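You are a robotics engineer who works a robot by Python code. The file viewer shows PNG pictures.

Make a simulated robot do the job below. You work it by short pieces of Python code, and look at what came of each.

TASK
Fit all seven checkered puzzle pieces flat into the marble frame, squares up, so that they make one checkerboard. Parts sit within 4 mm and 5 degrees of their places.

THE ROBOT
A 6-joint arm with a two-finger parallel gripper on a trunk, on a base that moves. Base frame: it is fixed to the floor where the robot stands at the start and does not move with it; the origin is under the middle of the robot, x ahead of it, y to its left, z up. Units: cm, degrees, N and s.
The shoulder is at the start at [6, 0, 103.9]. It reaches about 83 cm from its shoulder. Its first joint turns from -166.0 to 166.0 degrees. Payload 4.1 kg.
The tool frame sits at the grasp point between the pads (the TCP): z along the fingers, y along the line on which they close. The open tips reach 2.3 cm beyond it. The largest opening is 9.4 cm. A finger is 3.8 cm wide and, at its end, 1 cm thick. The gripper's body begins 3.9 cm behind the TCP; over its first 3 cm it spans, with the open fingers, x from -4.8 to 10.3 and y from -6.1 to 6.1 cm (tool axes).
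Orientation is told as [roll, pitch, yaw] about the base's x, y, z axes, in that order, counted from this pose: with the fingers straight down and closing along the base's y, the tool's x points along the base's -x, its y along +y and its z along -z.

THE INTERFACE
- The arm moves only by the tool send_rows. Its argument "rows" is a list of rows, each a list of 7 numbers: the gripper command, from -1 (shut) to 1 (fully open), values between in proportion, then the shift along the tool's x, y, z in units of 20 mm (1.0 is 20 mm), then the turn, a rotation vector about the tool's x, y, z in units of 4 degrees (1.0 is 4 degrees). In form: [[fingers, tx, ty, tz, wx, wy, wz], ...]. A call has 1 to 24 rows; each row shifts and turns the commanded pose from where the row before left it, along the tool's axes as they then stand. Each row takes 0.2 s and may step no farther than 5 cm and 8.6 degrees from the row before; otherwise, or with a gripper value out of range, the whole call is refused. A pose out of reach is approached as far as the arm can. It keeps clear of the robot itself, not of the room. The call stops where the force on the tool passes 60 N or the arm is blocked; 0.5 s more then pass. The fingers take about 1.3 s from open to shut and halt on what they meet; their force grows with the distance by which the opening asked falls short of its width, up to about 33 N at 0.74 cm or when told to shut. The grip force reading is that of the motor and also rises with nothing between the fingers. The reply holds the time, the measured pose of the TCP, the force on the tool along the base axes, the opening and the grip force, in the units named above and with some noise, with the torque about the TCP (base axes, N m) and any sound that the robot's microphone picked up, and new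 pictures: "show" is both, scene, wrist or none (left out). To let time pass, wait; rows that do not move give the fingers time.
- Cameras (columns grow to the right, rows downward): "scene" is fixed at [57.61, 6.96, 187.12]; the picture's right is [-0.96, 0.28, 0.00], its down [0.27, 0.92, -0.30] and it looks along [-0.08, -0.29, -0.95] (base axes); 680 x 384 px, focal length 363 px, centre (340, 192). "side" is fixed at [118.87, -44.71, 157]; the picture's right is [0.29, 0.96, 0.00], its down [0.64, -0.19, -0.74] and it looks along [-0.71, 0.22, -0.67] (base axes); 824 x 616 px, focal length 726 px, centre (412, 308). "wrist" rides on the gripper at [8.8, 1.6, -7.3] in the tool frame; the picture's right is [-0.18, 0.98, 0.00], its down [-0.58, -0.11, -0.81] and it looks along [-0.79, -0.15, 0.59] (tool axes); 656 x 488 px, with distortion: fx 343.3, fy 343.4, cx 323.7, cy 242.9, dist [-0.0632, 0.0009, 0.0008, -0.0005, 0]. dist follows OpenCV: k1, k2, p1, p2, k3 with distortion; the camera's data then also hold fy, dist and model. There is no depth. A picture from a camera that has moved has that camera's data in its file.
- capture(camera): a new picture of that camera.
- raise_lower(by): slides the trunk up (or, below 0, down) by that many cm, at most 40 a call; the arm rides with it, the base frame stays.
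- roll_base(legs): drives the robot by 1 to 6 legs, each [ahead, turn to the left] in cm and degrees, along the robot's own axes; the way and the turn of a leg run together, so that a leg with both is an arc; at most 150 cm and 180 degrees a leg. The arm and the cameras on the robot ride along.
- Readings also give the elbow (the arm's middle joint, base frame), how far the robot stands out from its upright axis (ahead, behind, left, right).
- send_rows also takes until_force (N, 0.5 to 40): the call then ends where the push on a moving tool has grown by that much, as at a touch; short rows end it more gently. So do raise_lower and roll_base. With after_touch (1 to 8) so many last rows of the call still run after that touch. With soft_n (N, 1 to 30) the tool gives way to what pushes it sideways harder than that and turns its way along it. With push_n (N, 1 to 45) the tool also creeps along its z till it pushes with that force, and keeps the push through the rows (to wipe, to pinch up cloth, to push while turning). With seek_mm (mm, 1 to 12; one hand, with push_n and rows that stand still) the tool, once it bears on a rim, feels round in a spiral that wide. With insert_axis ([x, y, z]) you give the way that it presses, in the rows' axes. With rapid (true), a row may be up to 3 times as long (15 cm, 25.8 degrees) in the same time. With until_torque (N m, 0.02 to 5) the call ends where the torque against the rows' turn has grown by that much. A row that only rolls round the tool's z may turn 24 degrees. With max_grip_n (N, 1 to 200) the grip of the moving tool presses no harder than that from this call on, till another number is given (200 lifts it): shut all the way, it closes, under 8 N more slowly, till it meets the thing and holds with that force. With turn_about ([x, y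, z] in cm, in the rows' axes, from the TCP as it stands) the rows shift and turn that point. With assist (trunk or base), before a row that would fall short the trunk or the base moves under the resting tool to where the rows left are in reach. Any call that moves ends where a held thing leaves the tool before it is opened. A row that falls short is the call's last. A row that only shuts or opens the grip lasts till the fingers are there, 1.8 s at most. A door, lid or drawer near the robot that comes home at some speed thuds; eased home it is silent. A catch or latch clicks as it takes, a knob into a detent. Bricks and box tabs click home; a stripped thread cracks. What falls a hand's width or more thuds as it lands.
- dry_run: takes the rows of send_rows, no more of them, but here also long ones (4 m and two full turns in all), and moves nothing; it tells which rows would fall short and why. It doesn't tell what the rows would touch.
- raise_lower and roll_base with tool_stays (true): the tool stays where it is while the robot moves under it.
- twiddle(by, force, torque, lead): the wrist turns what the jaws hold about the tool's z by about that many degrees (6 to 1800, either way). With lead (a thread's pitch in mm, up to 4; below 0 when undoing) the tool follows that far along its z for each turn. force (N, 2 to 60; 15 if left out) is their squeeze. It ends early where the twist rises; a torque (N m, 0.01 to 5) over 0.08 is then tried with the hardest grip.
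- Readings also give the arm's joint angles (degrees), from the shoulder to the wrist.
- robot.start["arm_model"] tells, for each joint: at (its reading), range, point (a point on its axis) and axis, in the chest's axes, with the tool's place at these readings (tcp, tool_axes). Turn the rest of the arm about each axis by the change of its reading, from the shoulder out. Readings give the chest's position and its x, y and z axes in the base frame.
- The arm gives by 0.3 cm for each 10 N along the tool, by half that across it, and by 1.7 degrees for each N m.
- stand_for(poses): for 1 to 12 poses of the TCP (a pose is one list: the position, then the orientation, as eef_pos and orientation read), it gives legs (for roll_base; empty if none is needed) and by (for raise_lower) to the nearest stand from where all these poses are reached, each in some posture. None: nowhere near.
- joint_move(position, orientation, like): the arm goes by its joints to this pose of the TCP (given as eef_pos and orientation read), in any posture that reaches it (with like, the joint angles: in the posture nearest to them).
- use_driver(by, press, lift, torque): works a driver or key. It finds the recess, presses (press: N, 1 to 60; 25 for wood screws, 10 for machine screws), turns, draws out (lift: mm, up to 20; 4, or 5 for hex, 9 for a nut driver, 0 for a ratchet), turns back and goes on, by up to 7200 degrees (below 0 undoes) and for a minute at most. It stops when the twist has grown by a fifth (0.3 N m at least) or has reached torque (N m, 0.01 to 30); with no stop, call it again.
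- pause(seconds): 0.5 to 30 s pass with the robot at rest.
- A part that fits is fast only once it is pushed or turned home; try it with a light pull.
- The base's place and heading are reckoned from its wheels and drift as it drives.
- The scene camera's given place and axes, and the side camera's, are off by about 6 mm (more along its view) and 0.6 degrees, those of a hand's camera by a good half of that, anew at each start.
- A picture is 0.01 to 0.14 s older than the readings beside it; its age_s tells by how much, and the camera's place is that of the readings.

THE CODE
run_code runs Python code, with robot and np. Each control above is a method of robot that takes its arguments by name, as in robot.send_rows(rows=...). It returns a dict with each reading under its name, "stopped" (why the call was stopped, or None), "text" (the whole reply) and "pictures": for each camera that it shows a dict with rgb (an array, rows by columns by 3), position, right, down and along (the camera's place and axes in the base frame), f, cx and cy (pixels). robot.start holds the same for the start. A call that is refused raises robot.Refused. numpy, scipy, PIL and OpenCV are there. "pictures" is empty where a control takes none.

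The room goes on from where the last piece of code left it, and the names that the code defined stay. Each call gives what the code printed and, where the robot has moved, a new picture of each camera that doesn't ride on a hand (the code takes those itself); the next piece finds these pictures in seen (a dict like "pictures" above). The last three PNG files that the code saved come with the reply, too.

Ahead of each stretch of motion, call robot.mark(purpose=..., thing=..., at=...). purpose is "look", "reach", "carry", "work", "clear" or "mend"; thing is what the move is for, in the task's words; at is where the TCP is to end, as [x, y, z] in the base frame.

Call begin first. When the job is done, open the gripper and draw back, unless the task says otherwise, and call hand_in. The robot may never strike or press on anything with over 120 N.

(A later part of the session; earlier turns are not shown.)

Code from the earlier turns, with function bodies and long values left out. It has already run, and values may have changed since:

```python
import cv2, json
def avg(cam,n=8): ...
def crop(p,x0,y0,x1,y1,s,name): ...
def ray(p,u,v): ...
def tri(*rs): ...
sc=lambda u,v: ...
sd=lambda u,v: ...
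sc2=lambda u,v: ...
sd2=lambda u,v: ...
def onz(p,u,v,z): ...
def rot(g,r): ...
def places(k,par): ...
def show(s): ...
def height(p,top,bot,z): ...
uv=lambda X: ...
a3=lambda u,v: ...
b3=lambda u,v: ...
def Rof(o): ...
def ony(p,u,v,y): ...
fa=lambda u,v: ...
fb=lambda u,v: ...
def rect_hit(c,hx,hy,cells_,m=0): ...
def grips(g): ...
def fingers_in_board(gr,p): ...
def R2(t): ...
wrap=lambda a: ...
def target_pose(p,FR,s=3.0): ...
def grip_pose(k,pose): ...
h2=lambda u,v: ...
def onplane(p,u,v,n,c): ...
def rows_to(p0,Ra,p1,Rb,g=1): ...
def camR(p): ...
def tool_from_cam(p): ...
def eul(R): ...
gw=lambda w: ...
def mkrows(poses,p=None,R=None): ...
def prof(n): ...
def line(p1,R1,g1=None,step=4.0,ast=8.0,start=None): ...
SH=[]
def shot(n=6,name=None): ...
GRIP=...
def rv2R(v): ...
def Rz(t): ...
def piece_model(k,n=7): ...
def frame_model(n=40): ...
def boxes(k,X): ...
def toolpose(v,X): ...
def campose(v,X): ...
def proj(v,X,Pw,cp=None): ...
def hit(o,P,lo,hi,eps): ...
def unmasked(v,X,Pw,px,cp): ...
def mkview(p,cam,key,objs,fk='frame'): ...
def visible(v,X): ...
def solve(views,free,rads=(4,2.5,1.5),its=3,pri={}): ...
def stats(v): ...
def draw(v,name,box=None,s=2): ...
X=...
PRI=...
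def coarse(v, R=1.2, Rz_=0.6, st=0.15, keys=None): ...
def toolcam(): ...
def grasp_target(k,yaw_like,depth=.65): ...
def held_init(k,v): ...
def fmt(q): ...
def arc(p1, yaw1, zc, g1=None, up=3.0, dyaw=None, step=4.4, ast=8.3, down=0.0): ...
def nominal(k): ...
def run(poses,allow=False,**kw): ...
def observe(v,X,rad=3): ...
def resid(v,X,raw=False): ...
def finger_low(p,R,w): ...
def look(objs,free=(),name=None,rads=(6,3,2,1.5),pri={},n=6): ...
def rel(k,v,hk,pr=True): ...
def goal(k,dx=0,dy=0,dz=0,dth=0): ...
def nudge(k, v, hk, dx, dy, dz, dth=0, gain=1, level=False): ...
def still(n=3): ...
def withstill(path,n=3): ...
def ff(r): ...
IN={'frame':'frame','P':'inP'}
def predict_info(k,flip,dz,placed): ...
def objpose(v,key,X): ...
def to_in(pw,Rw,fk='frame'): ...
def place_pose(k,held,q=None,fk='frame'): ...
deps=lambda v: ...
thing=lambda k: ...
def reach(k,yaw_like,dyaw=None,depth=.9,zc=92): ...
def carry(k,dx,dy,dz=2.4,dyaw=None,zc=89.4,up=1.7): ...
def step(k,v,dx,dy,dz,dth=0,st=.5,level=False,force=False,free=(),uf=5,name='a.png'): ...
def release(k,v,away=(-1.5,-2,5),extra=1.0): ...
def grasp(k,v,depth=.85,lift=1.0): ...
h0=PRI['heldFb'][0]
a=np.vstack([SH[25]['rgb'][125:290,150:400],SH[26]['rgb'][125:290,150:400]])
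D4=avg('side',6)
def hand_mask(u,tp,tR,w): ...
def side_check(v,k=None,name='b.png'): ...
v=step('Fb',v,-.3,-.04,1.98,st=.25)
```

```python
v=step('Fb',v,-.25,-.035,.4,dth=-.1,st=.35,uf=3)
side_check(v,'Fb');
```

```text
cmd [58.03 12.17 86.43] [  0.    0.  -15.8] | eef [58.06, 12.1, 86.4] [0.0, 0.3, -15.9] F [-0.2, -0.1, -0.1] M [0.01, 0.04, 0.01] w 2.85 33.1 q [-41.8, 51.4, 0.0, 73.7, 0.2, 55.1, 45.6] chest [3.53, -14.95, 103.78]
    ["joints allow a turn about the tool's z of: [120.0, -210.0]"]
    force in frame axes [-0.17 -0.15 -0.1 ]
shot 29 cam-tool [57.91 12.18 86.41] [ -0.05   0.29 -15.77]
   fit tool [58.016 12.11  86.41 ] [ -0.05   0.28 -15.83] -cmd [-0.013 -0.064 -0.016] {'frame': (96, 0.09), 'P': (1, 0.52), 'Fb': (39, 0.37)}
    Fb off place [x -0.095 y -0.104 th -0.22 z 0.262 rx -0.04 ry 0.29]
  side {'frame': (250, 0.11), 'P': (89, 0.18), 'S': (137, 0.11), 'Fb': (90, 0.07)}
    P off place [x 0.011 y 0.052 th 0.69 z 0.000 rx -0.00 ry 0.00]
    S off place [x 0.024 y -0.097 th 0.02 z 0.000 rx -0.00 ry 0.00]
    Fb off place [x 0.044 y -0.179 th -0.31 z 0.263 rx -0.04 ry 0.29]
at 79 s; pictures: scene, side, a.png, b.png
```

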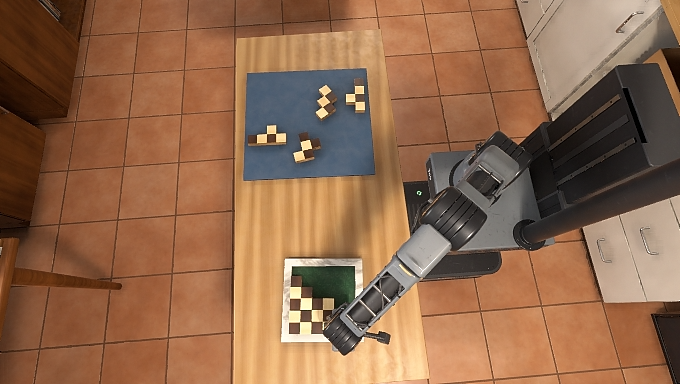

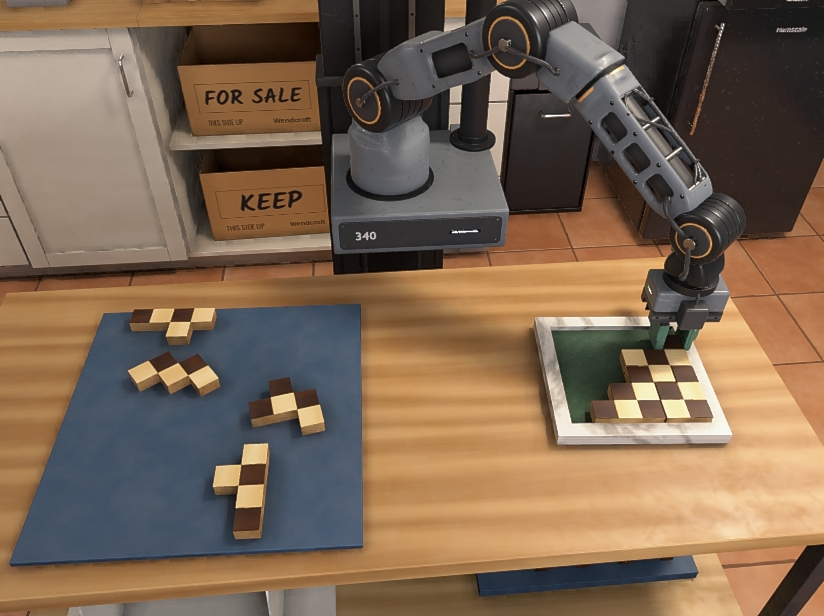

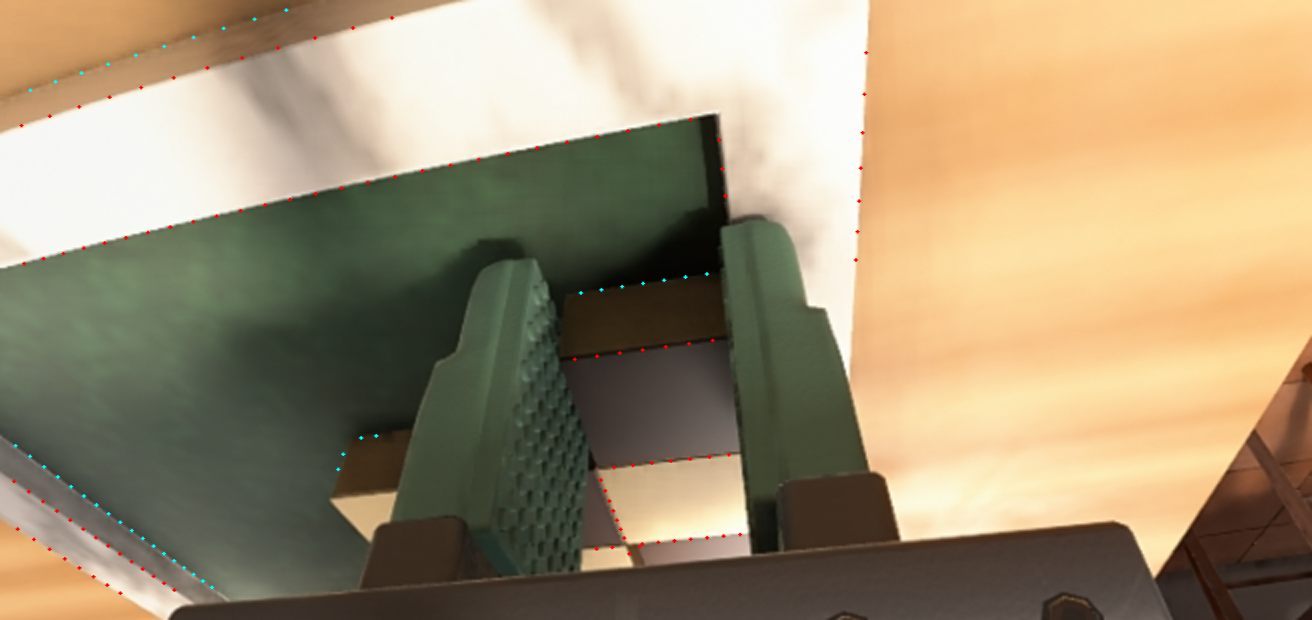

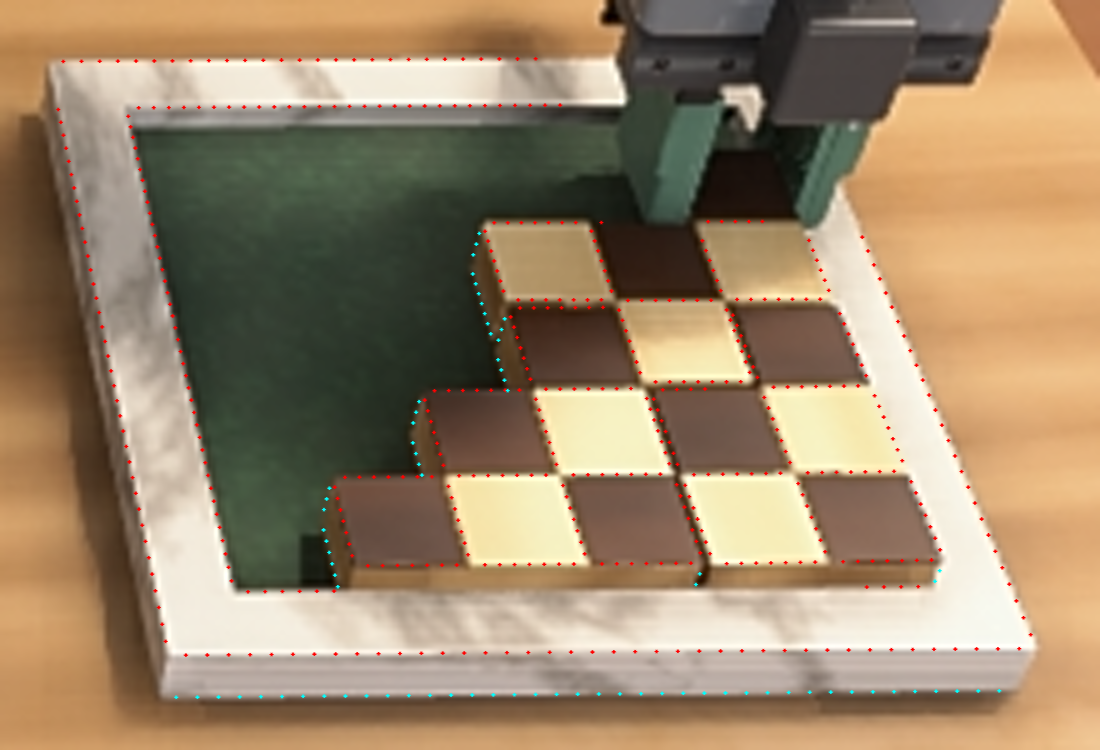

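```python
v=step('Fb',v,.12,.05,.18,dth=-.08,st=.15,force=True)
side_check(v,'Fb');
```

```text
cmd [58.27 12.26 86.34] [  0.     0.   -15.66] | eef [58.37, 12.19, 86.25] [0.0, 0.3, -15.9] F [0.2, -0.4, 0.2] M [0.0, 0.07, -0.02] w 2.85 33.1 q [-41.8, 51.8, 0.0, 73.1, 0.2, 55.3, 45.7] chest [3.53, -14.95, 103.78]
    ['mean force: [-0.08, 0.59, -0.61]', "joints allow a turn about the tool's z of: [120.0, -210.0]"]
    force in frame axes [-0.24  0.55 -0.61]
shot 30 cam-tool [58.06 12.13 86.26] [ -0.12   0.31 -15.74]
   fit tool [58.162 12.203 86.309] [ -0.11   0.29 -15.86] -cmd [-0.108 -0.054 -0.036] {'frame': (89, 0.1), 'P': (1, 0.22), 'Fb': (38, 0.39)}
    Fb off place [x 0.018 y 0.022 th -0.25 z 0.162 rx -0.09 ry 0.30]
  side {'frame': (245, 0.11), 'P': (85, 0.14), 'S': (140, 0.11), 'Fb': (91, 0.06)}
    P off place [x 0.043 y 0.056 th 0.30 z 0.000 rx -0.00 ry 0.00]
    S off place [x 0.024 y -0.092 th -0.11 z 0.000 rx -0.00 ry 0.00]
    Fb off place [x 0.139 y -0.042 th -0.29 z 0.162 rx -0.09 ry 0.30]
at 80 s; pictures: scene, side, a.png, b.png
```

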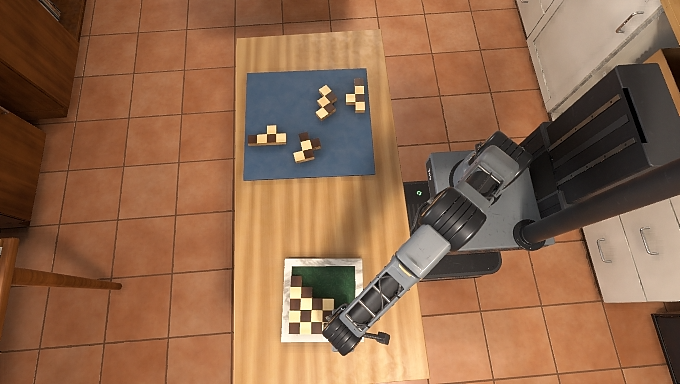

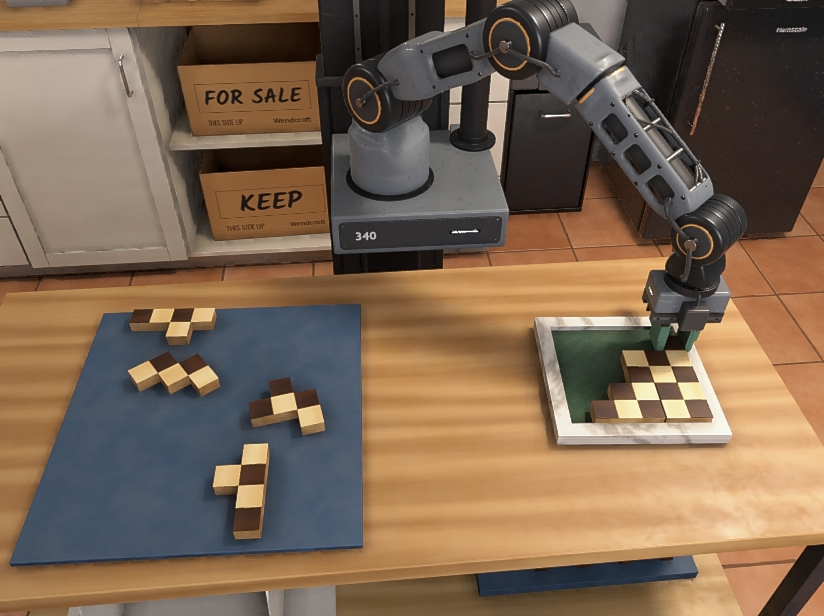

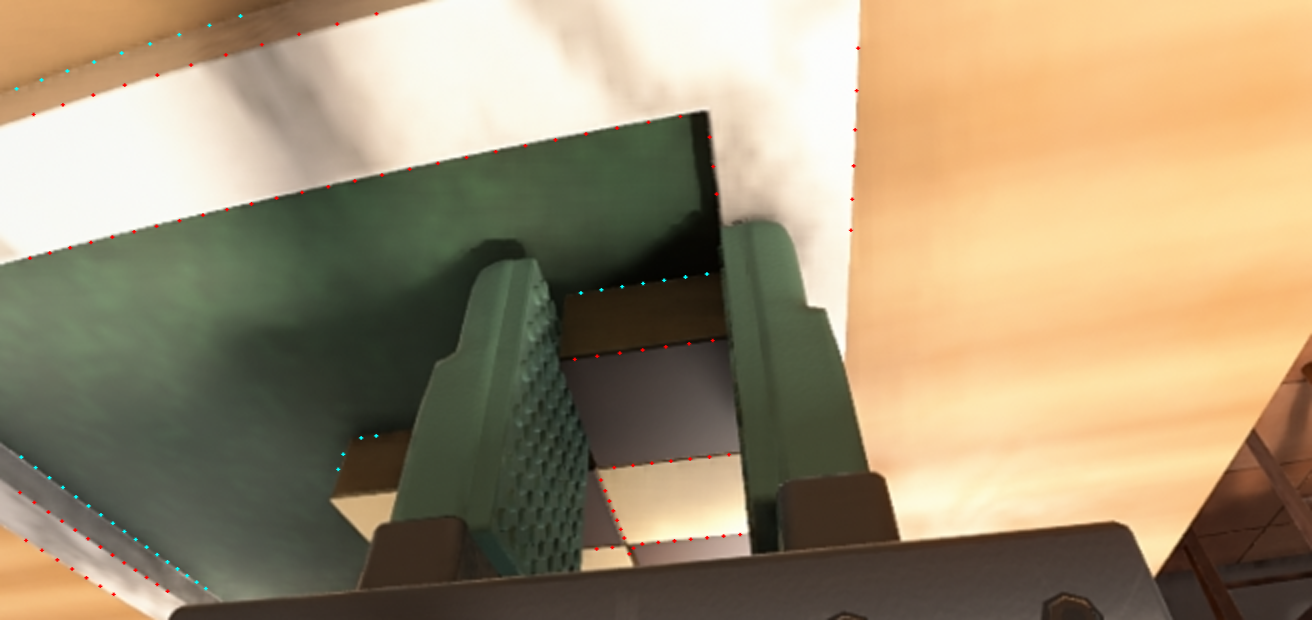

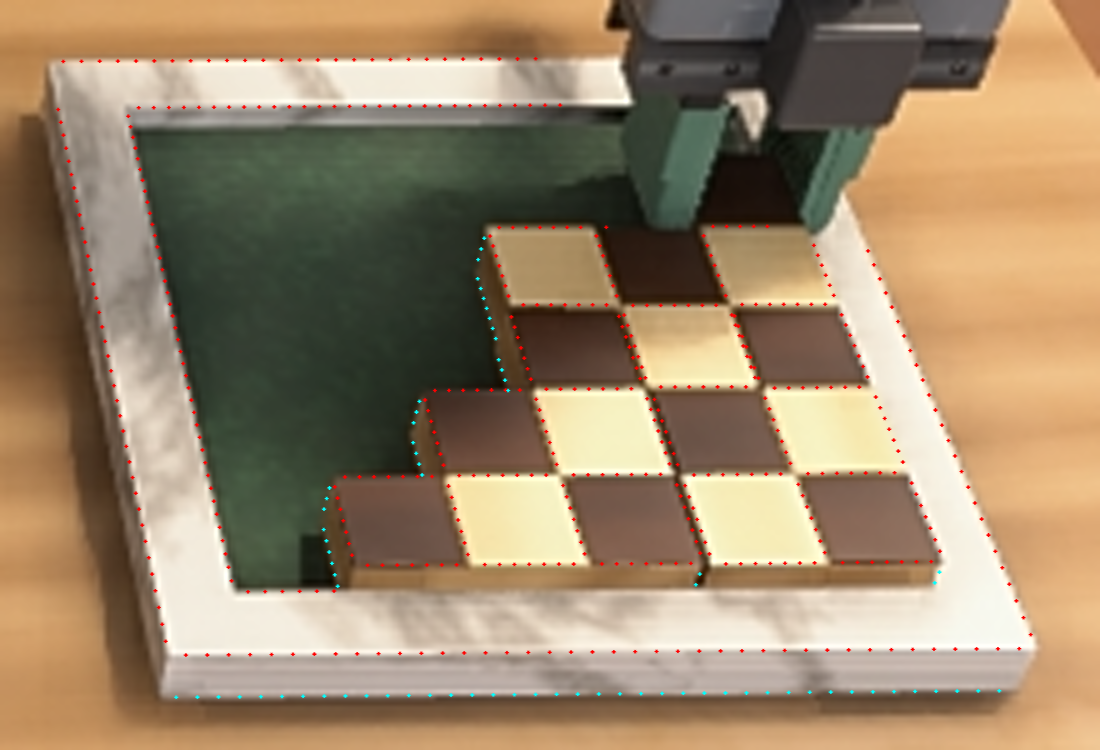

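```python
v=step('Fb',v,.10,.06,.14,dth=0,st=.15,force=True,name='c.png')
assert not v['stop']
v=release('Fb',v,away=(-.5,-3.5,6)); side_check(v);
```

```text
cmd [58.34 12.26 86.32] [  0.     0.   -15.42] | eef [58.35, 12.21, 86.23] [0.0, -0.2, -15.2] F [-0.7, -0.1, -0.6] M [0.02, 0.0, -0.01] w 2.85 32.7 q [-41.9, 51.6, 0.0, 73.5, -0.2, 54.8, 45.5] chest [3.53, -14.95, 103.78]
    ['mean force: [-0.14, -0.02, -0.47]', "joints allow a turn about the tool's z of: [120.0, -210.0]"]
    force in frame axes [-0.13 -0.06 -0.47]
shot 31 cam-tool [58.12 12.18 86.28] [ -0.1   -0.21 -15.24]
   fit tool [58.133 12.229 86.296] [ -0.07  -0.22 -15.32] -cmd [-0.211 -0.03  -0.026] {'frame': (93, 0.11), 'Fb': (38, 0.4)}
    Fb off place [x 0.019 y 0.077 th 0.29 z 0.183 rx -0.06 ry -0.21]
cmd [57.84  8.76 92.32] [  0.     0.   -15.42] | eef [57.63, 8.57, 92.23] [0.0, -0.2, -15.2] F [-0.4, 0.4, -0.1] M [0.0, 0.02, -0.01] w 3.92 0.1 q [-38.9, 42.0, 0.0, 80.0, -0.1, 57.8, 42.5] chest [3.53, -14.93, 103.78]
    ["joints allow a turn about the tool's z of: [130.0, -210.0]"]
shot 32 cam-tool [57.41  8.56 92.06] [ -0.05  -0.22 -15.31]
   fit tool [57.486  8.622 92.097] [ -0.03  -0.22 -15.21] -cmd [-0.359 -0.137 -0.225] {'frame': (141, 0.09), 'P': (34, 0.13), 'S': (61, 0.11), 'Fb': (75, 0.2)}
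    inP [x 7.561 y 7.549 th 180.04 z 0.000 rx -0.01 ry 0.00]
    inS [x 7.557 y 1.390 th 180.11 z 0.000 rx -0.00 ry 0.00]
    inFb [x -4.384 y 7.541 th 0.05 z 0.000 rx -0.00 ry 0.00]
    P off place [x 0.061 y 0.047 th 0.04 z 0.000 rx -0.01 ry 0.00]
    S off place [x 0.061 y -0.114 th 0.11 z 0.000 rx -0.00 ry 0.00]
    Fb off place [x 0.118 y 0.043 th 0.05 z -0.000 rx -0.00 ry 0.00]
  side {'frame': (269, 0.1), 'P': (79, 0.11), 'S': (140, 0.13), 'Fb': (98, 0.08)}
    P off place [x 0.044 y 0.068 th 0.09 z 0.000 rx -0.00 ry 0.00]
    S off place [x 0.037 y -0.094 th -0.05 z 0.000 rx -0.00 ry 0.00]
    Fb off place [x 0.085 y 0.069 th -0.13 z 0.000 rx -0.00 ry 0.00]
at 83 s; pictures: scene, side, c.png, a.png, b.png
```

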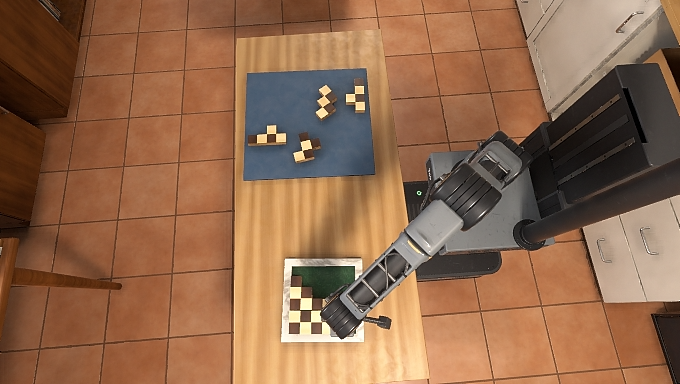

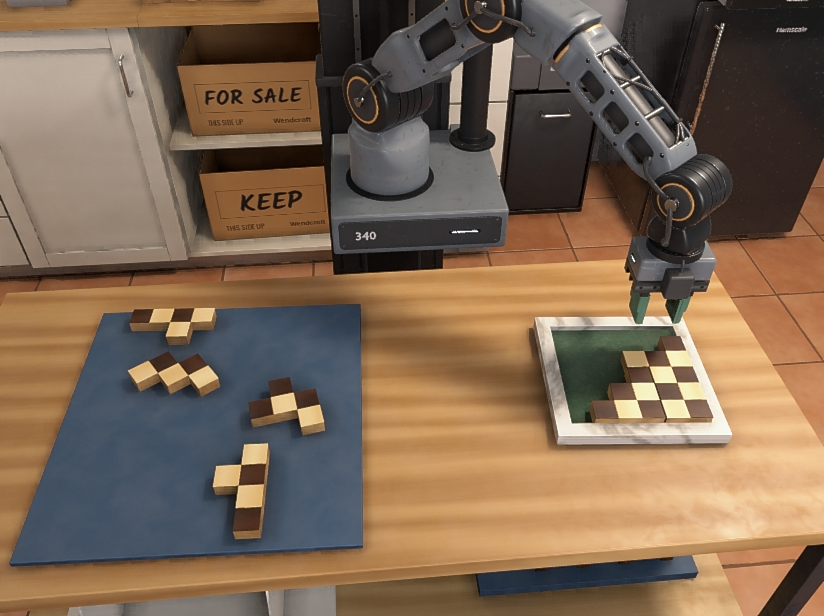

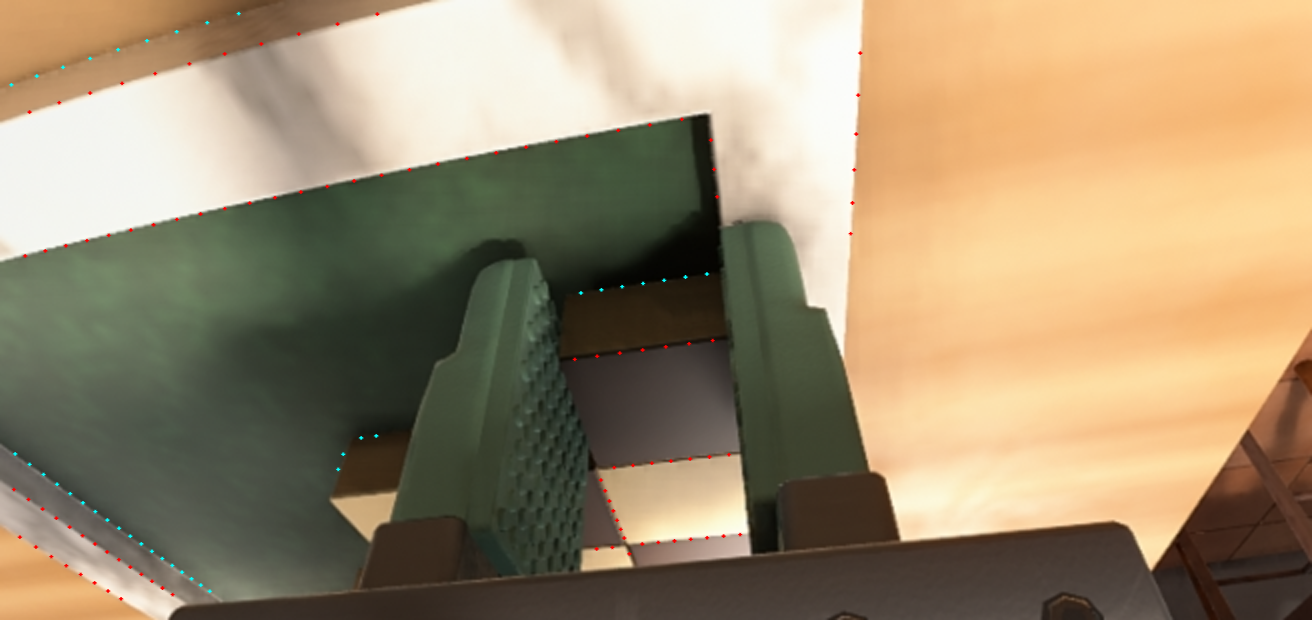

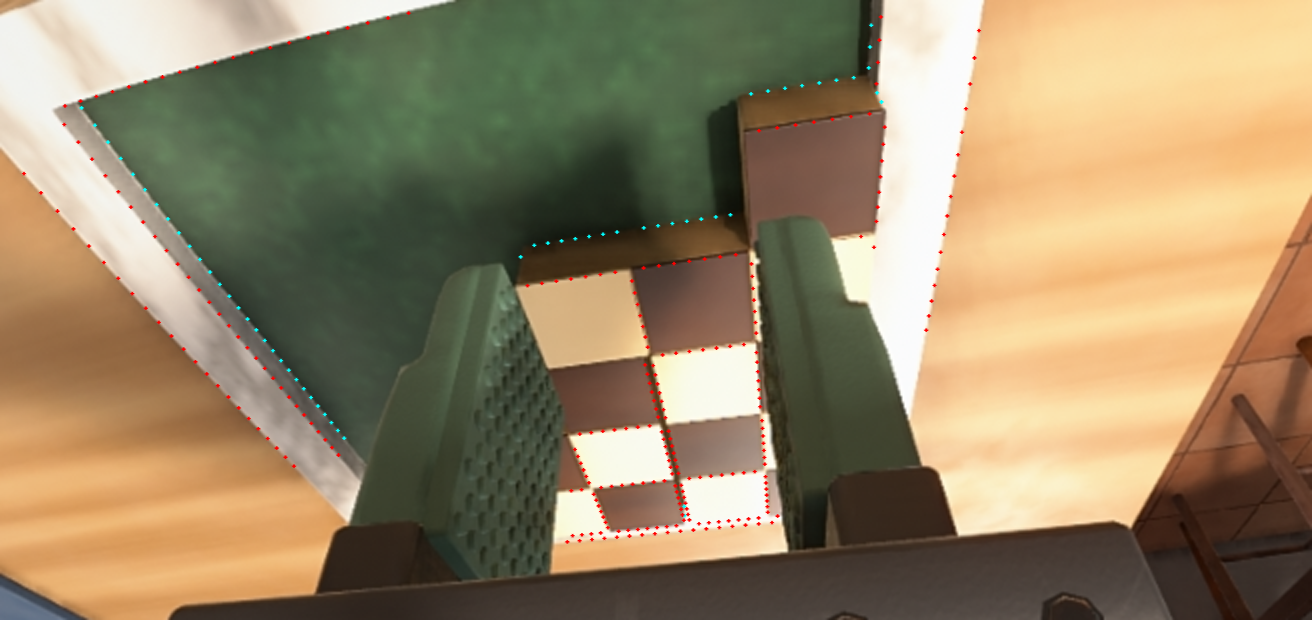

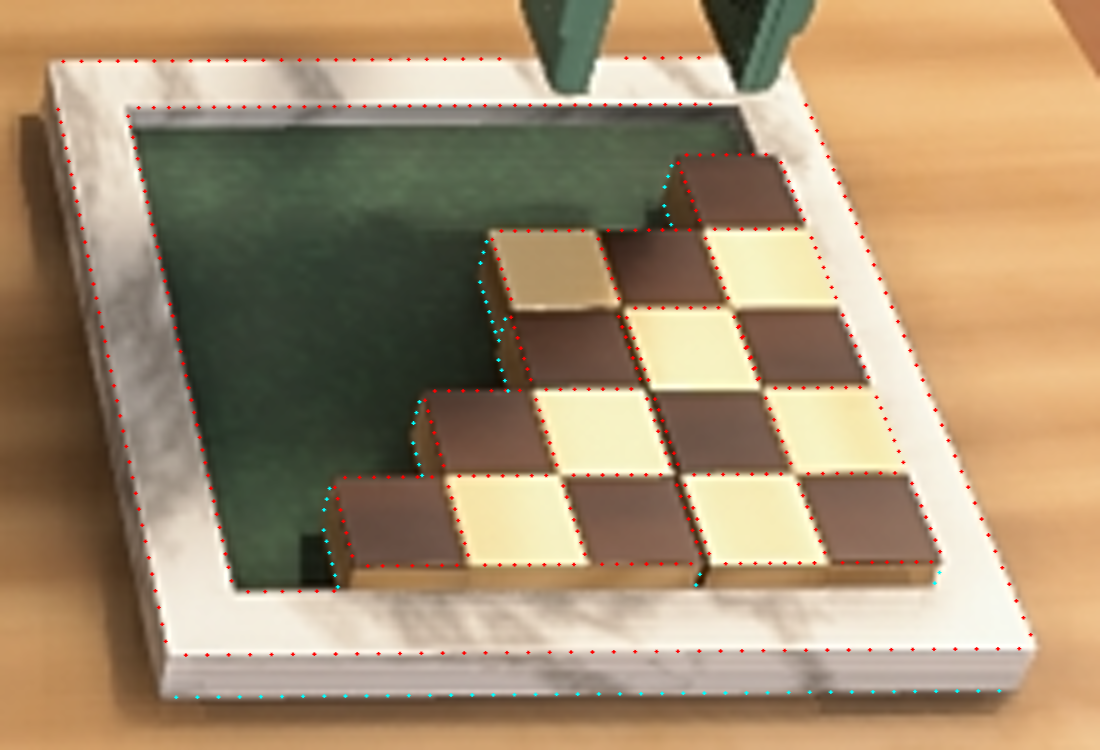

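```python
GRIP['W']=(1,6,(-.88,1.5))
v=reach('W',23,depth=.83)
v=grasp('W',v,depth=.83)
```

```text
grasp [ 42.17 -59.17  85.86] 22.81
19 every row is in reach
cmd [ 42.17 -59.17  88.26] [ 0.    0.   22.81] | eef [42.19, -59.04, 88.42] [0.3, 0.1, 22.9] F [1.0, -0.1, -0.4] M [-0.02, 0.01, -0.01] w 7.31 0.0 q [40.7, 45.7, 0.0, 80.6, 0.0, 54.1, -75.4] chest [3.53, -14.96, 103.79]
    ["joints allow a turn about the tool's z of: [240.0, -90.0]"]
shot 33 cam-tool [ 42.02 -58.99  88.4 ] [ 0.21  0.18 22.82]
   fit tool [ 42.123 -59.019  88.347] [ 0.24  0.08 22.84] -cmd [-0.048  0.147  0.085] {'Ya': (25, 0.08), 'W': (114, 0.26)}
    matW [ 43.612 -60.213   0.397]
shot 34 cam-tool [ 42.43 -59.41  85.83] [ 0.09  0.2  22.79]
   fit tool [ 42.298 -59.405  85.842] [ 0.19  0.16 22.8 ] -cmd [-0.012 -0.177 -0.02 ] {'Ya': (24, 0.13), 'W': (92, 0.3)}
expected [x 0.904 y -1.500 th -0.00 z -1.443 rx 0.00 ry 0.00]
cmd [ 42.31 -59.23  85.86] [ 0.    0.   22.73] | eef [42.36, -59.35, 85.73] [0.3, 0.2, 22.8] F [0.4, 0.2, 0.3] M [-0.05, 0.02, -0.02] w 5.85 33.2 q [40.8, 48.8, 0.0, 79.6, -0.2, 51.8, -75.3] chest [3.52, -14.97, 103.78]
    ['mean force: [0.31, 0.07, 0.18]', "joints allow a turn about the tool's z of: [240.0, -90.0]"]
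cmd [ 42.31 -59.23  86.86] [ 0.    0.   22.73] | eef [42.36, -59.37, 86.93] [0.2, 0.2, 22.8] F [0.1, 0.0, -0.1] M [-0.01, 0.01, 0.02] w 5.85 32.6 q [40.8, 47.6, 0.0, 79.9, -0.2, 52.8, -75.3] chest [3.53, -14.98, 103.78]
    ["joints allow a turn about the tool's z of: [240.0, -90.0]"]
shot 35 cam-tool [ 42.24 -59.29  87.01] [ 0.05  0.15 22.8 ]
   fit tool [ 42.205 -59.333  86.914] [ 0.12  0.18 22.8 ] -cmd [-0.105 -0.105  0.052] {'Ya': (29, 0.12), 'W': (71, 0.31)}
    heldW [x 0.919 y -1.504 th 0.01 z -1.435 rx -0.02 ry 0.16]
at 90 s; pictures: scene, side, a.png
```

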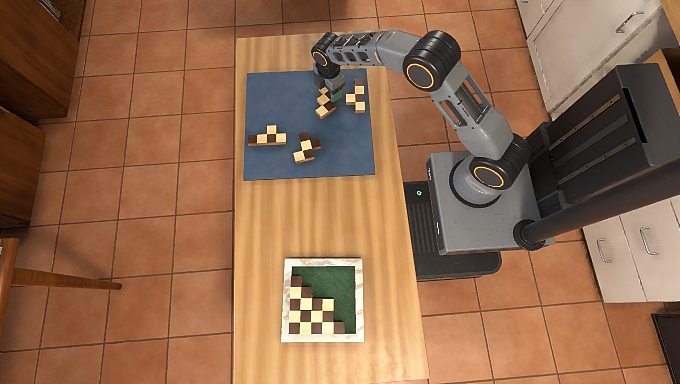

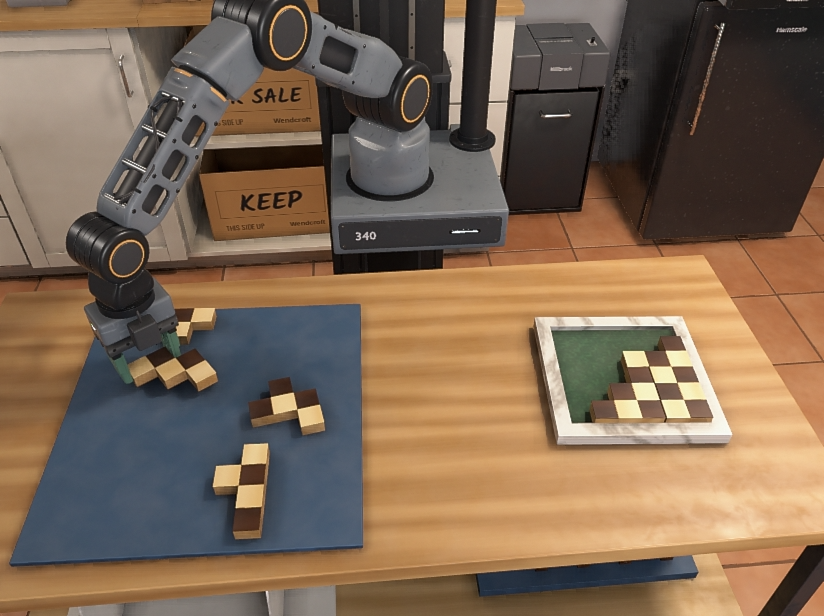

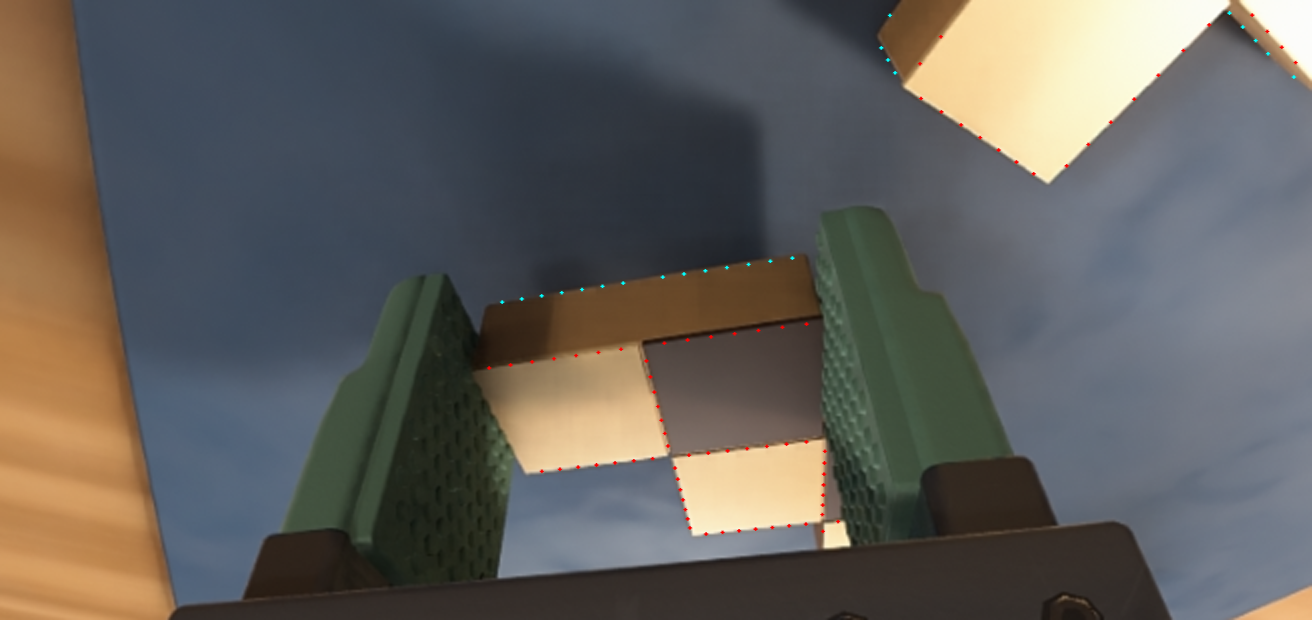

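```python
v=carry('W',-.2,-.55,dz=2.4)
v=step('W',v,-.25,-.4,1.2,st=.45,uf=3,name='c.png'); side_check(v,'W');
```

```text
19 51.62305346243414 every row is in reach
cmd [64.48 -6.71 88.62] [ 0.    0.   74.35] | eef [64.32, -6.77, 88.48] [-0.1, 0.2, 74.3] F [0.4, 0.7, 0.6] M [-0.01, -0.02, 0.0] w 5.85 33.0 q [-21.5, 48.3, 0.0, 75.4, -0.2, 56.4, -64.6] chest [3.52, -14.95, 103.78]
    ["joints allow a turn about the tool's z of: [230.0, -100.0]"]
shot 36 cam-tool [64.16 -6.74 88.49] [-0.08  0.22 74.24]
   fit tool [64.188 -6.75  88.486] [ 0.03  0.22 74.32] -cmd [-0.294 -0.037 -0.131] {'frame': (151, 0.15), 'S': (35, 0.15), 'W': (70, 0.27)}
    heldW [x 0.912 y -1.505 th 0.01 z -1.434 rx -0.03 ry 0.24]
    W off place [x -0.470 y -0.676 th -0.03 z 2.246 rx -0.47 ry 0.00]
cmd [64.77 -6.51 87.57] [ 0.    0.   74.39] | eef [64.71, -6.63, 87.61] [-0.1, 0.2, 74.3] F [0.5, 0.2, -0.1] M [-0.05, 0.0, 0.01] w 5.85 33.0 q [-21.7, 49.9, 0.0, 74.2, -0.2, 56.0, -64.3] chest [3.54, -14.95, 103.78]
    ["joints allow a turn about the tool's z of: [230.0, -100.0]"]
    force in frame axes [ 0.43  0.33 -0.1 ]
shot 37 cam-tool [64.38 -6.41 87.53] [-0.    0.19 74.26]
   fit tool [64.566 -6.464 87.585] [ 0.01  0.2  74.32] -cmd [-0.204  0.041  0.014] {'frame': (122, 0.16), 'S': (23, 0.22), 'W': (70, 0.22)}
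    W off place [x -0.182 y -0.299 th -0.03 z 1.346 rx -0.44 ry -0.02]
  side {'frame': (155, 0.12), 'P': (81, 0.12), 'S': (88, 0.12), 'Fb': (74, 0.07), 'W': (8, 0.09)}
    P off place [x 0.043 y 0.066 th 0.08 z 0.000 rx -0.00 ry 0.00]
    S off place [x 0.033 y -0.091 th -0.30 z 0.000 rx -0.00 ry 0.00]
    Fb off place [x 0.084 y 0.070 th -0.11 z 0.000 rx -0.00 ry 0.00]
    W off place [x -0.247 y -0.330 th 0.09 z 1.346 rx -0.44 ry -0.02]
at 96 s; pictures: scene, side, a.png, c.png, b.png
```

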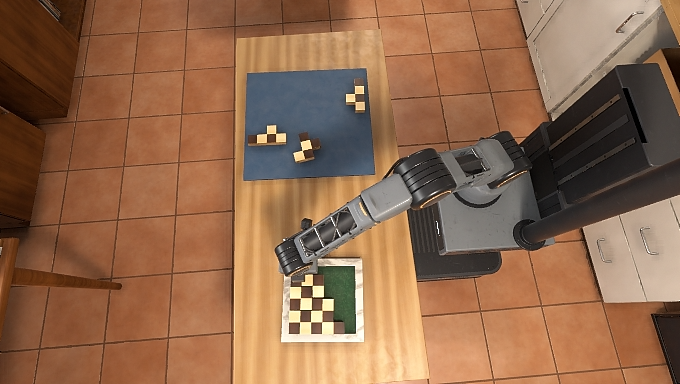

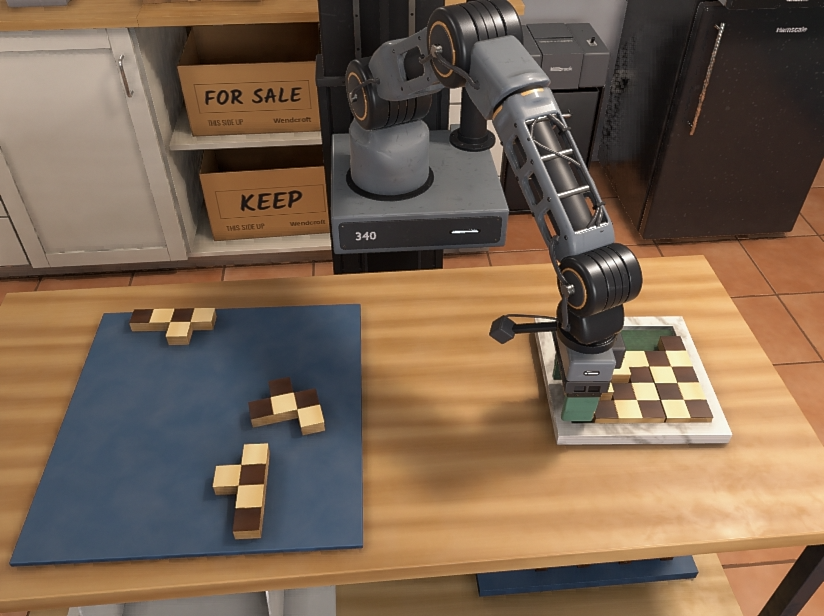

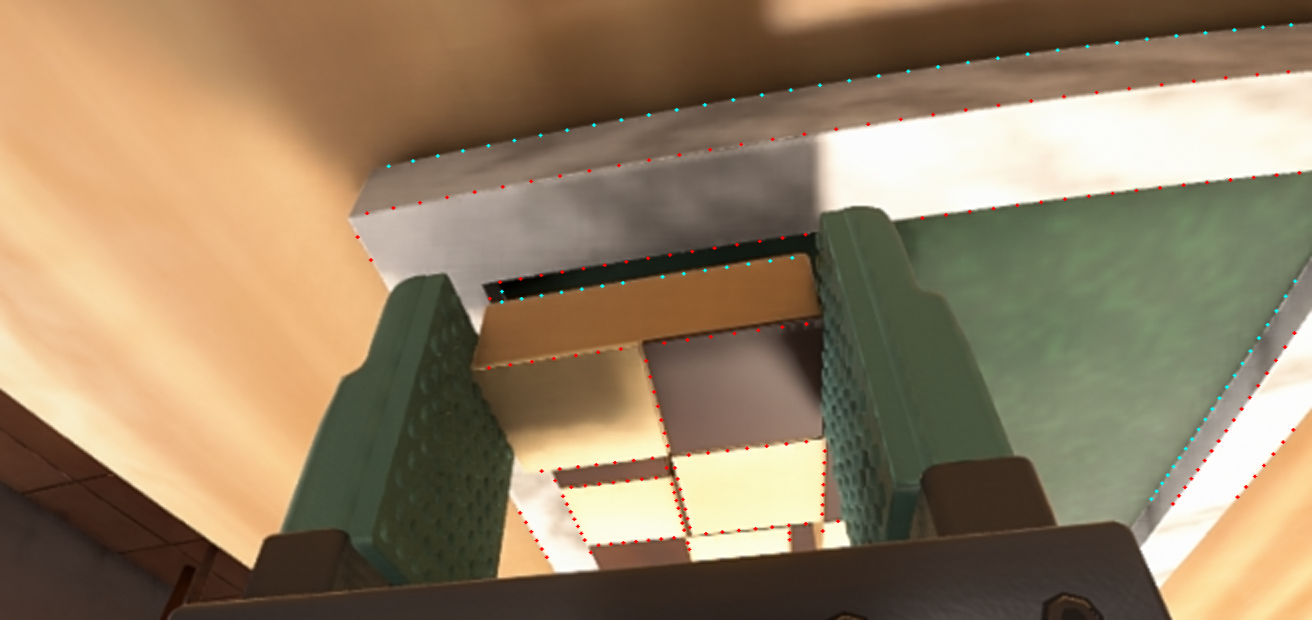

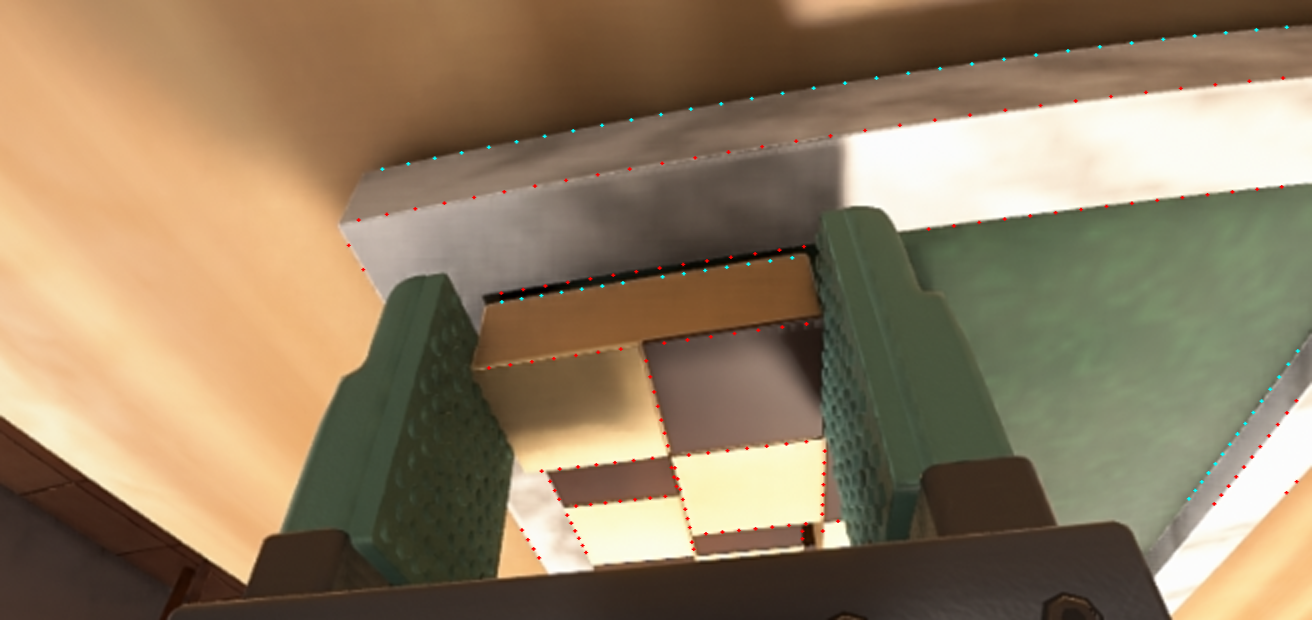

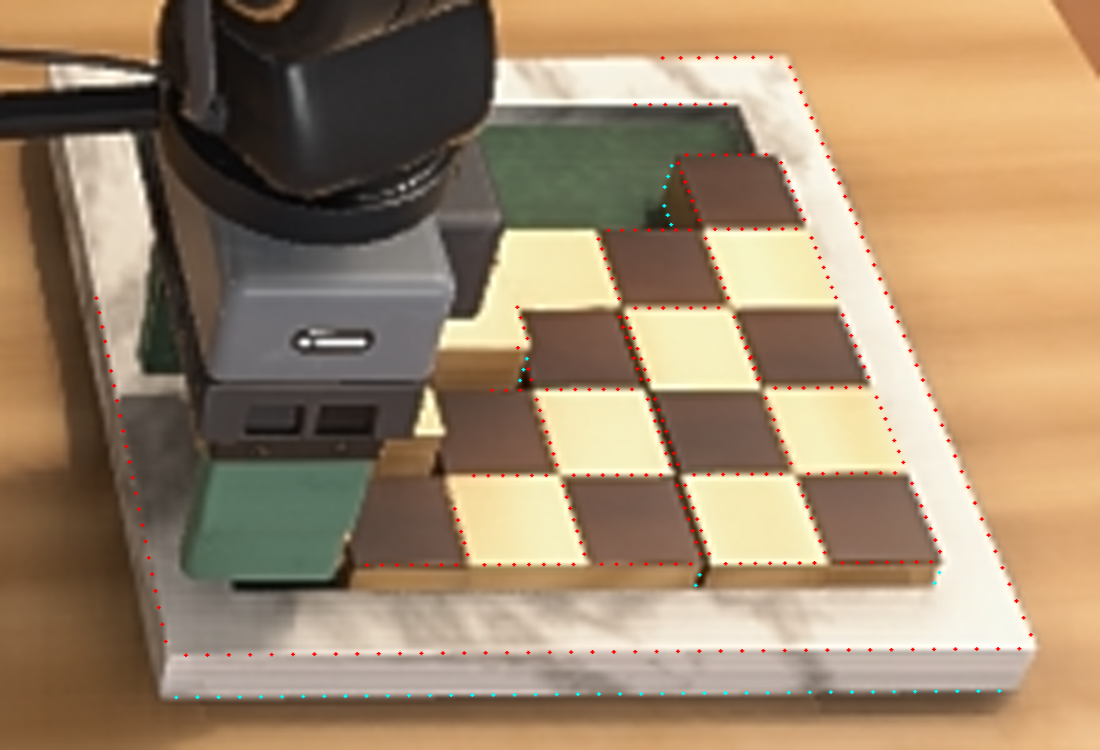

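```python
X['inS'][1]+=.12
v=step('W',v,-.18,.07,1.15,st=.15,uf=4,free=['inS'],name='c.png')
assert not v['stop'] and -.01<v['e'][1]<.14
v=step('W',v,-.2,.07,.35,dth=None,st=.3,uf=3,free=['inS'])
```

```text
cmd [64.87 -6.15 87.37] [ 0.    0.   74.42] | eef [64.84, -6.07, 87.49] [-0.1, 0.2, 74.3] F [-0.2, -0.1, 0.0] M [-0.02, 0.01, 0.01] w 5.85 32.8 q [-22.1, 50.5, 0.0, 73.6, -0.2, 56.1, -63.9] chest [3.54, -14.95, 103.78]
    ["joints allow a turn about the tool's z of: [230.0, -100.0]"]
    force in frame axes [-0.17 -0.15  0.  ]
shot 38 cam-tool [64.62 -6.05 87.4 ] [-0.01  0.17 74.37]
   fit tool [64.654 -6.066 87.351] [-0.03  0.2  74.32] -cmd [-0.22   0.084 -0.024] {'frame': (119, 0.18), 'S': (28, 0.14), 'W': (70, 0.21)}
    inS [x 7.546 y 1.629 th 180.30 z 0.000 rx -0.00 ry 0.00]
    W off place [x -0.204 y 0.109 th -0.04 z 1.110 rx -0.45 ry -0.06]
    S off place [x 0.056 y 0.119 th 0.30 z 0.000 rx -0.00 ry 0.00]
cmd [64.87 -6.19 86.61] [ 0.    0.   74.42] | eef [64.81, -6.1, 86.53] [-0.1, 0.2, 74.3] F [0.3, 0.6, -1.2] M [-0.02, -0.01, 0.02] w 5.85 32.5 q [-22.0, 51.2, 0.0, 73.6, -0.2, 55.3, -64.0] chest [3.53, -14.95, 103.78]
    ["joints allow a turn about the tool's z of: [230.0, -100.0]"]
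    force in frame axes [ 0.13  0.66 -1.2 ]
shot 39 cam-tool [64.57 -6.08 86.71] [-0.04  0.21 74.3 ]
   fit tool [64.693 -6.137 86.621] [-0.08  0.21 74.31] -cmd [-0.174  0.051  0.007] {'frame': (102, 0.14), 'S': (26, 0.13), 'W': (56, 0.17)}
    inS [x 7.509 y 1.650 th 180.52 z 0.000 rx 0.00 ry 0.00]
    W off place [x -0.145 y 0.051 th -0.04 z 0.379 rx -0.45 ry -0.11]
    S off place [x 0.028 y 0.132 th 0.52 z 0.000 rx 0.00 ry 0.00]
at 99 s; pictures: scene, side, c.png, a.png
```

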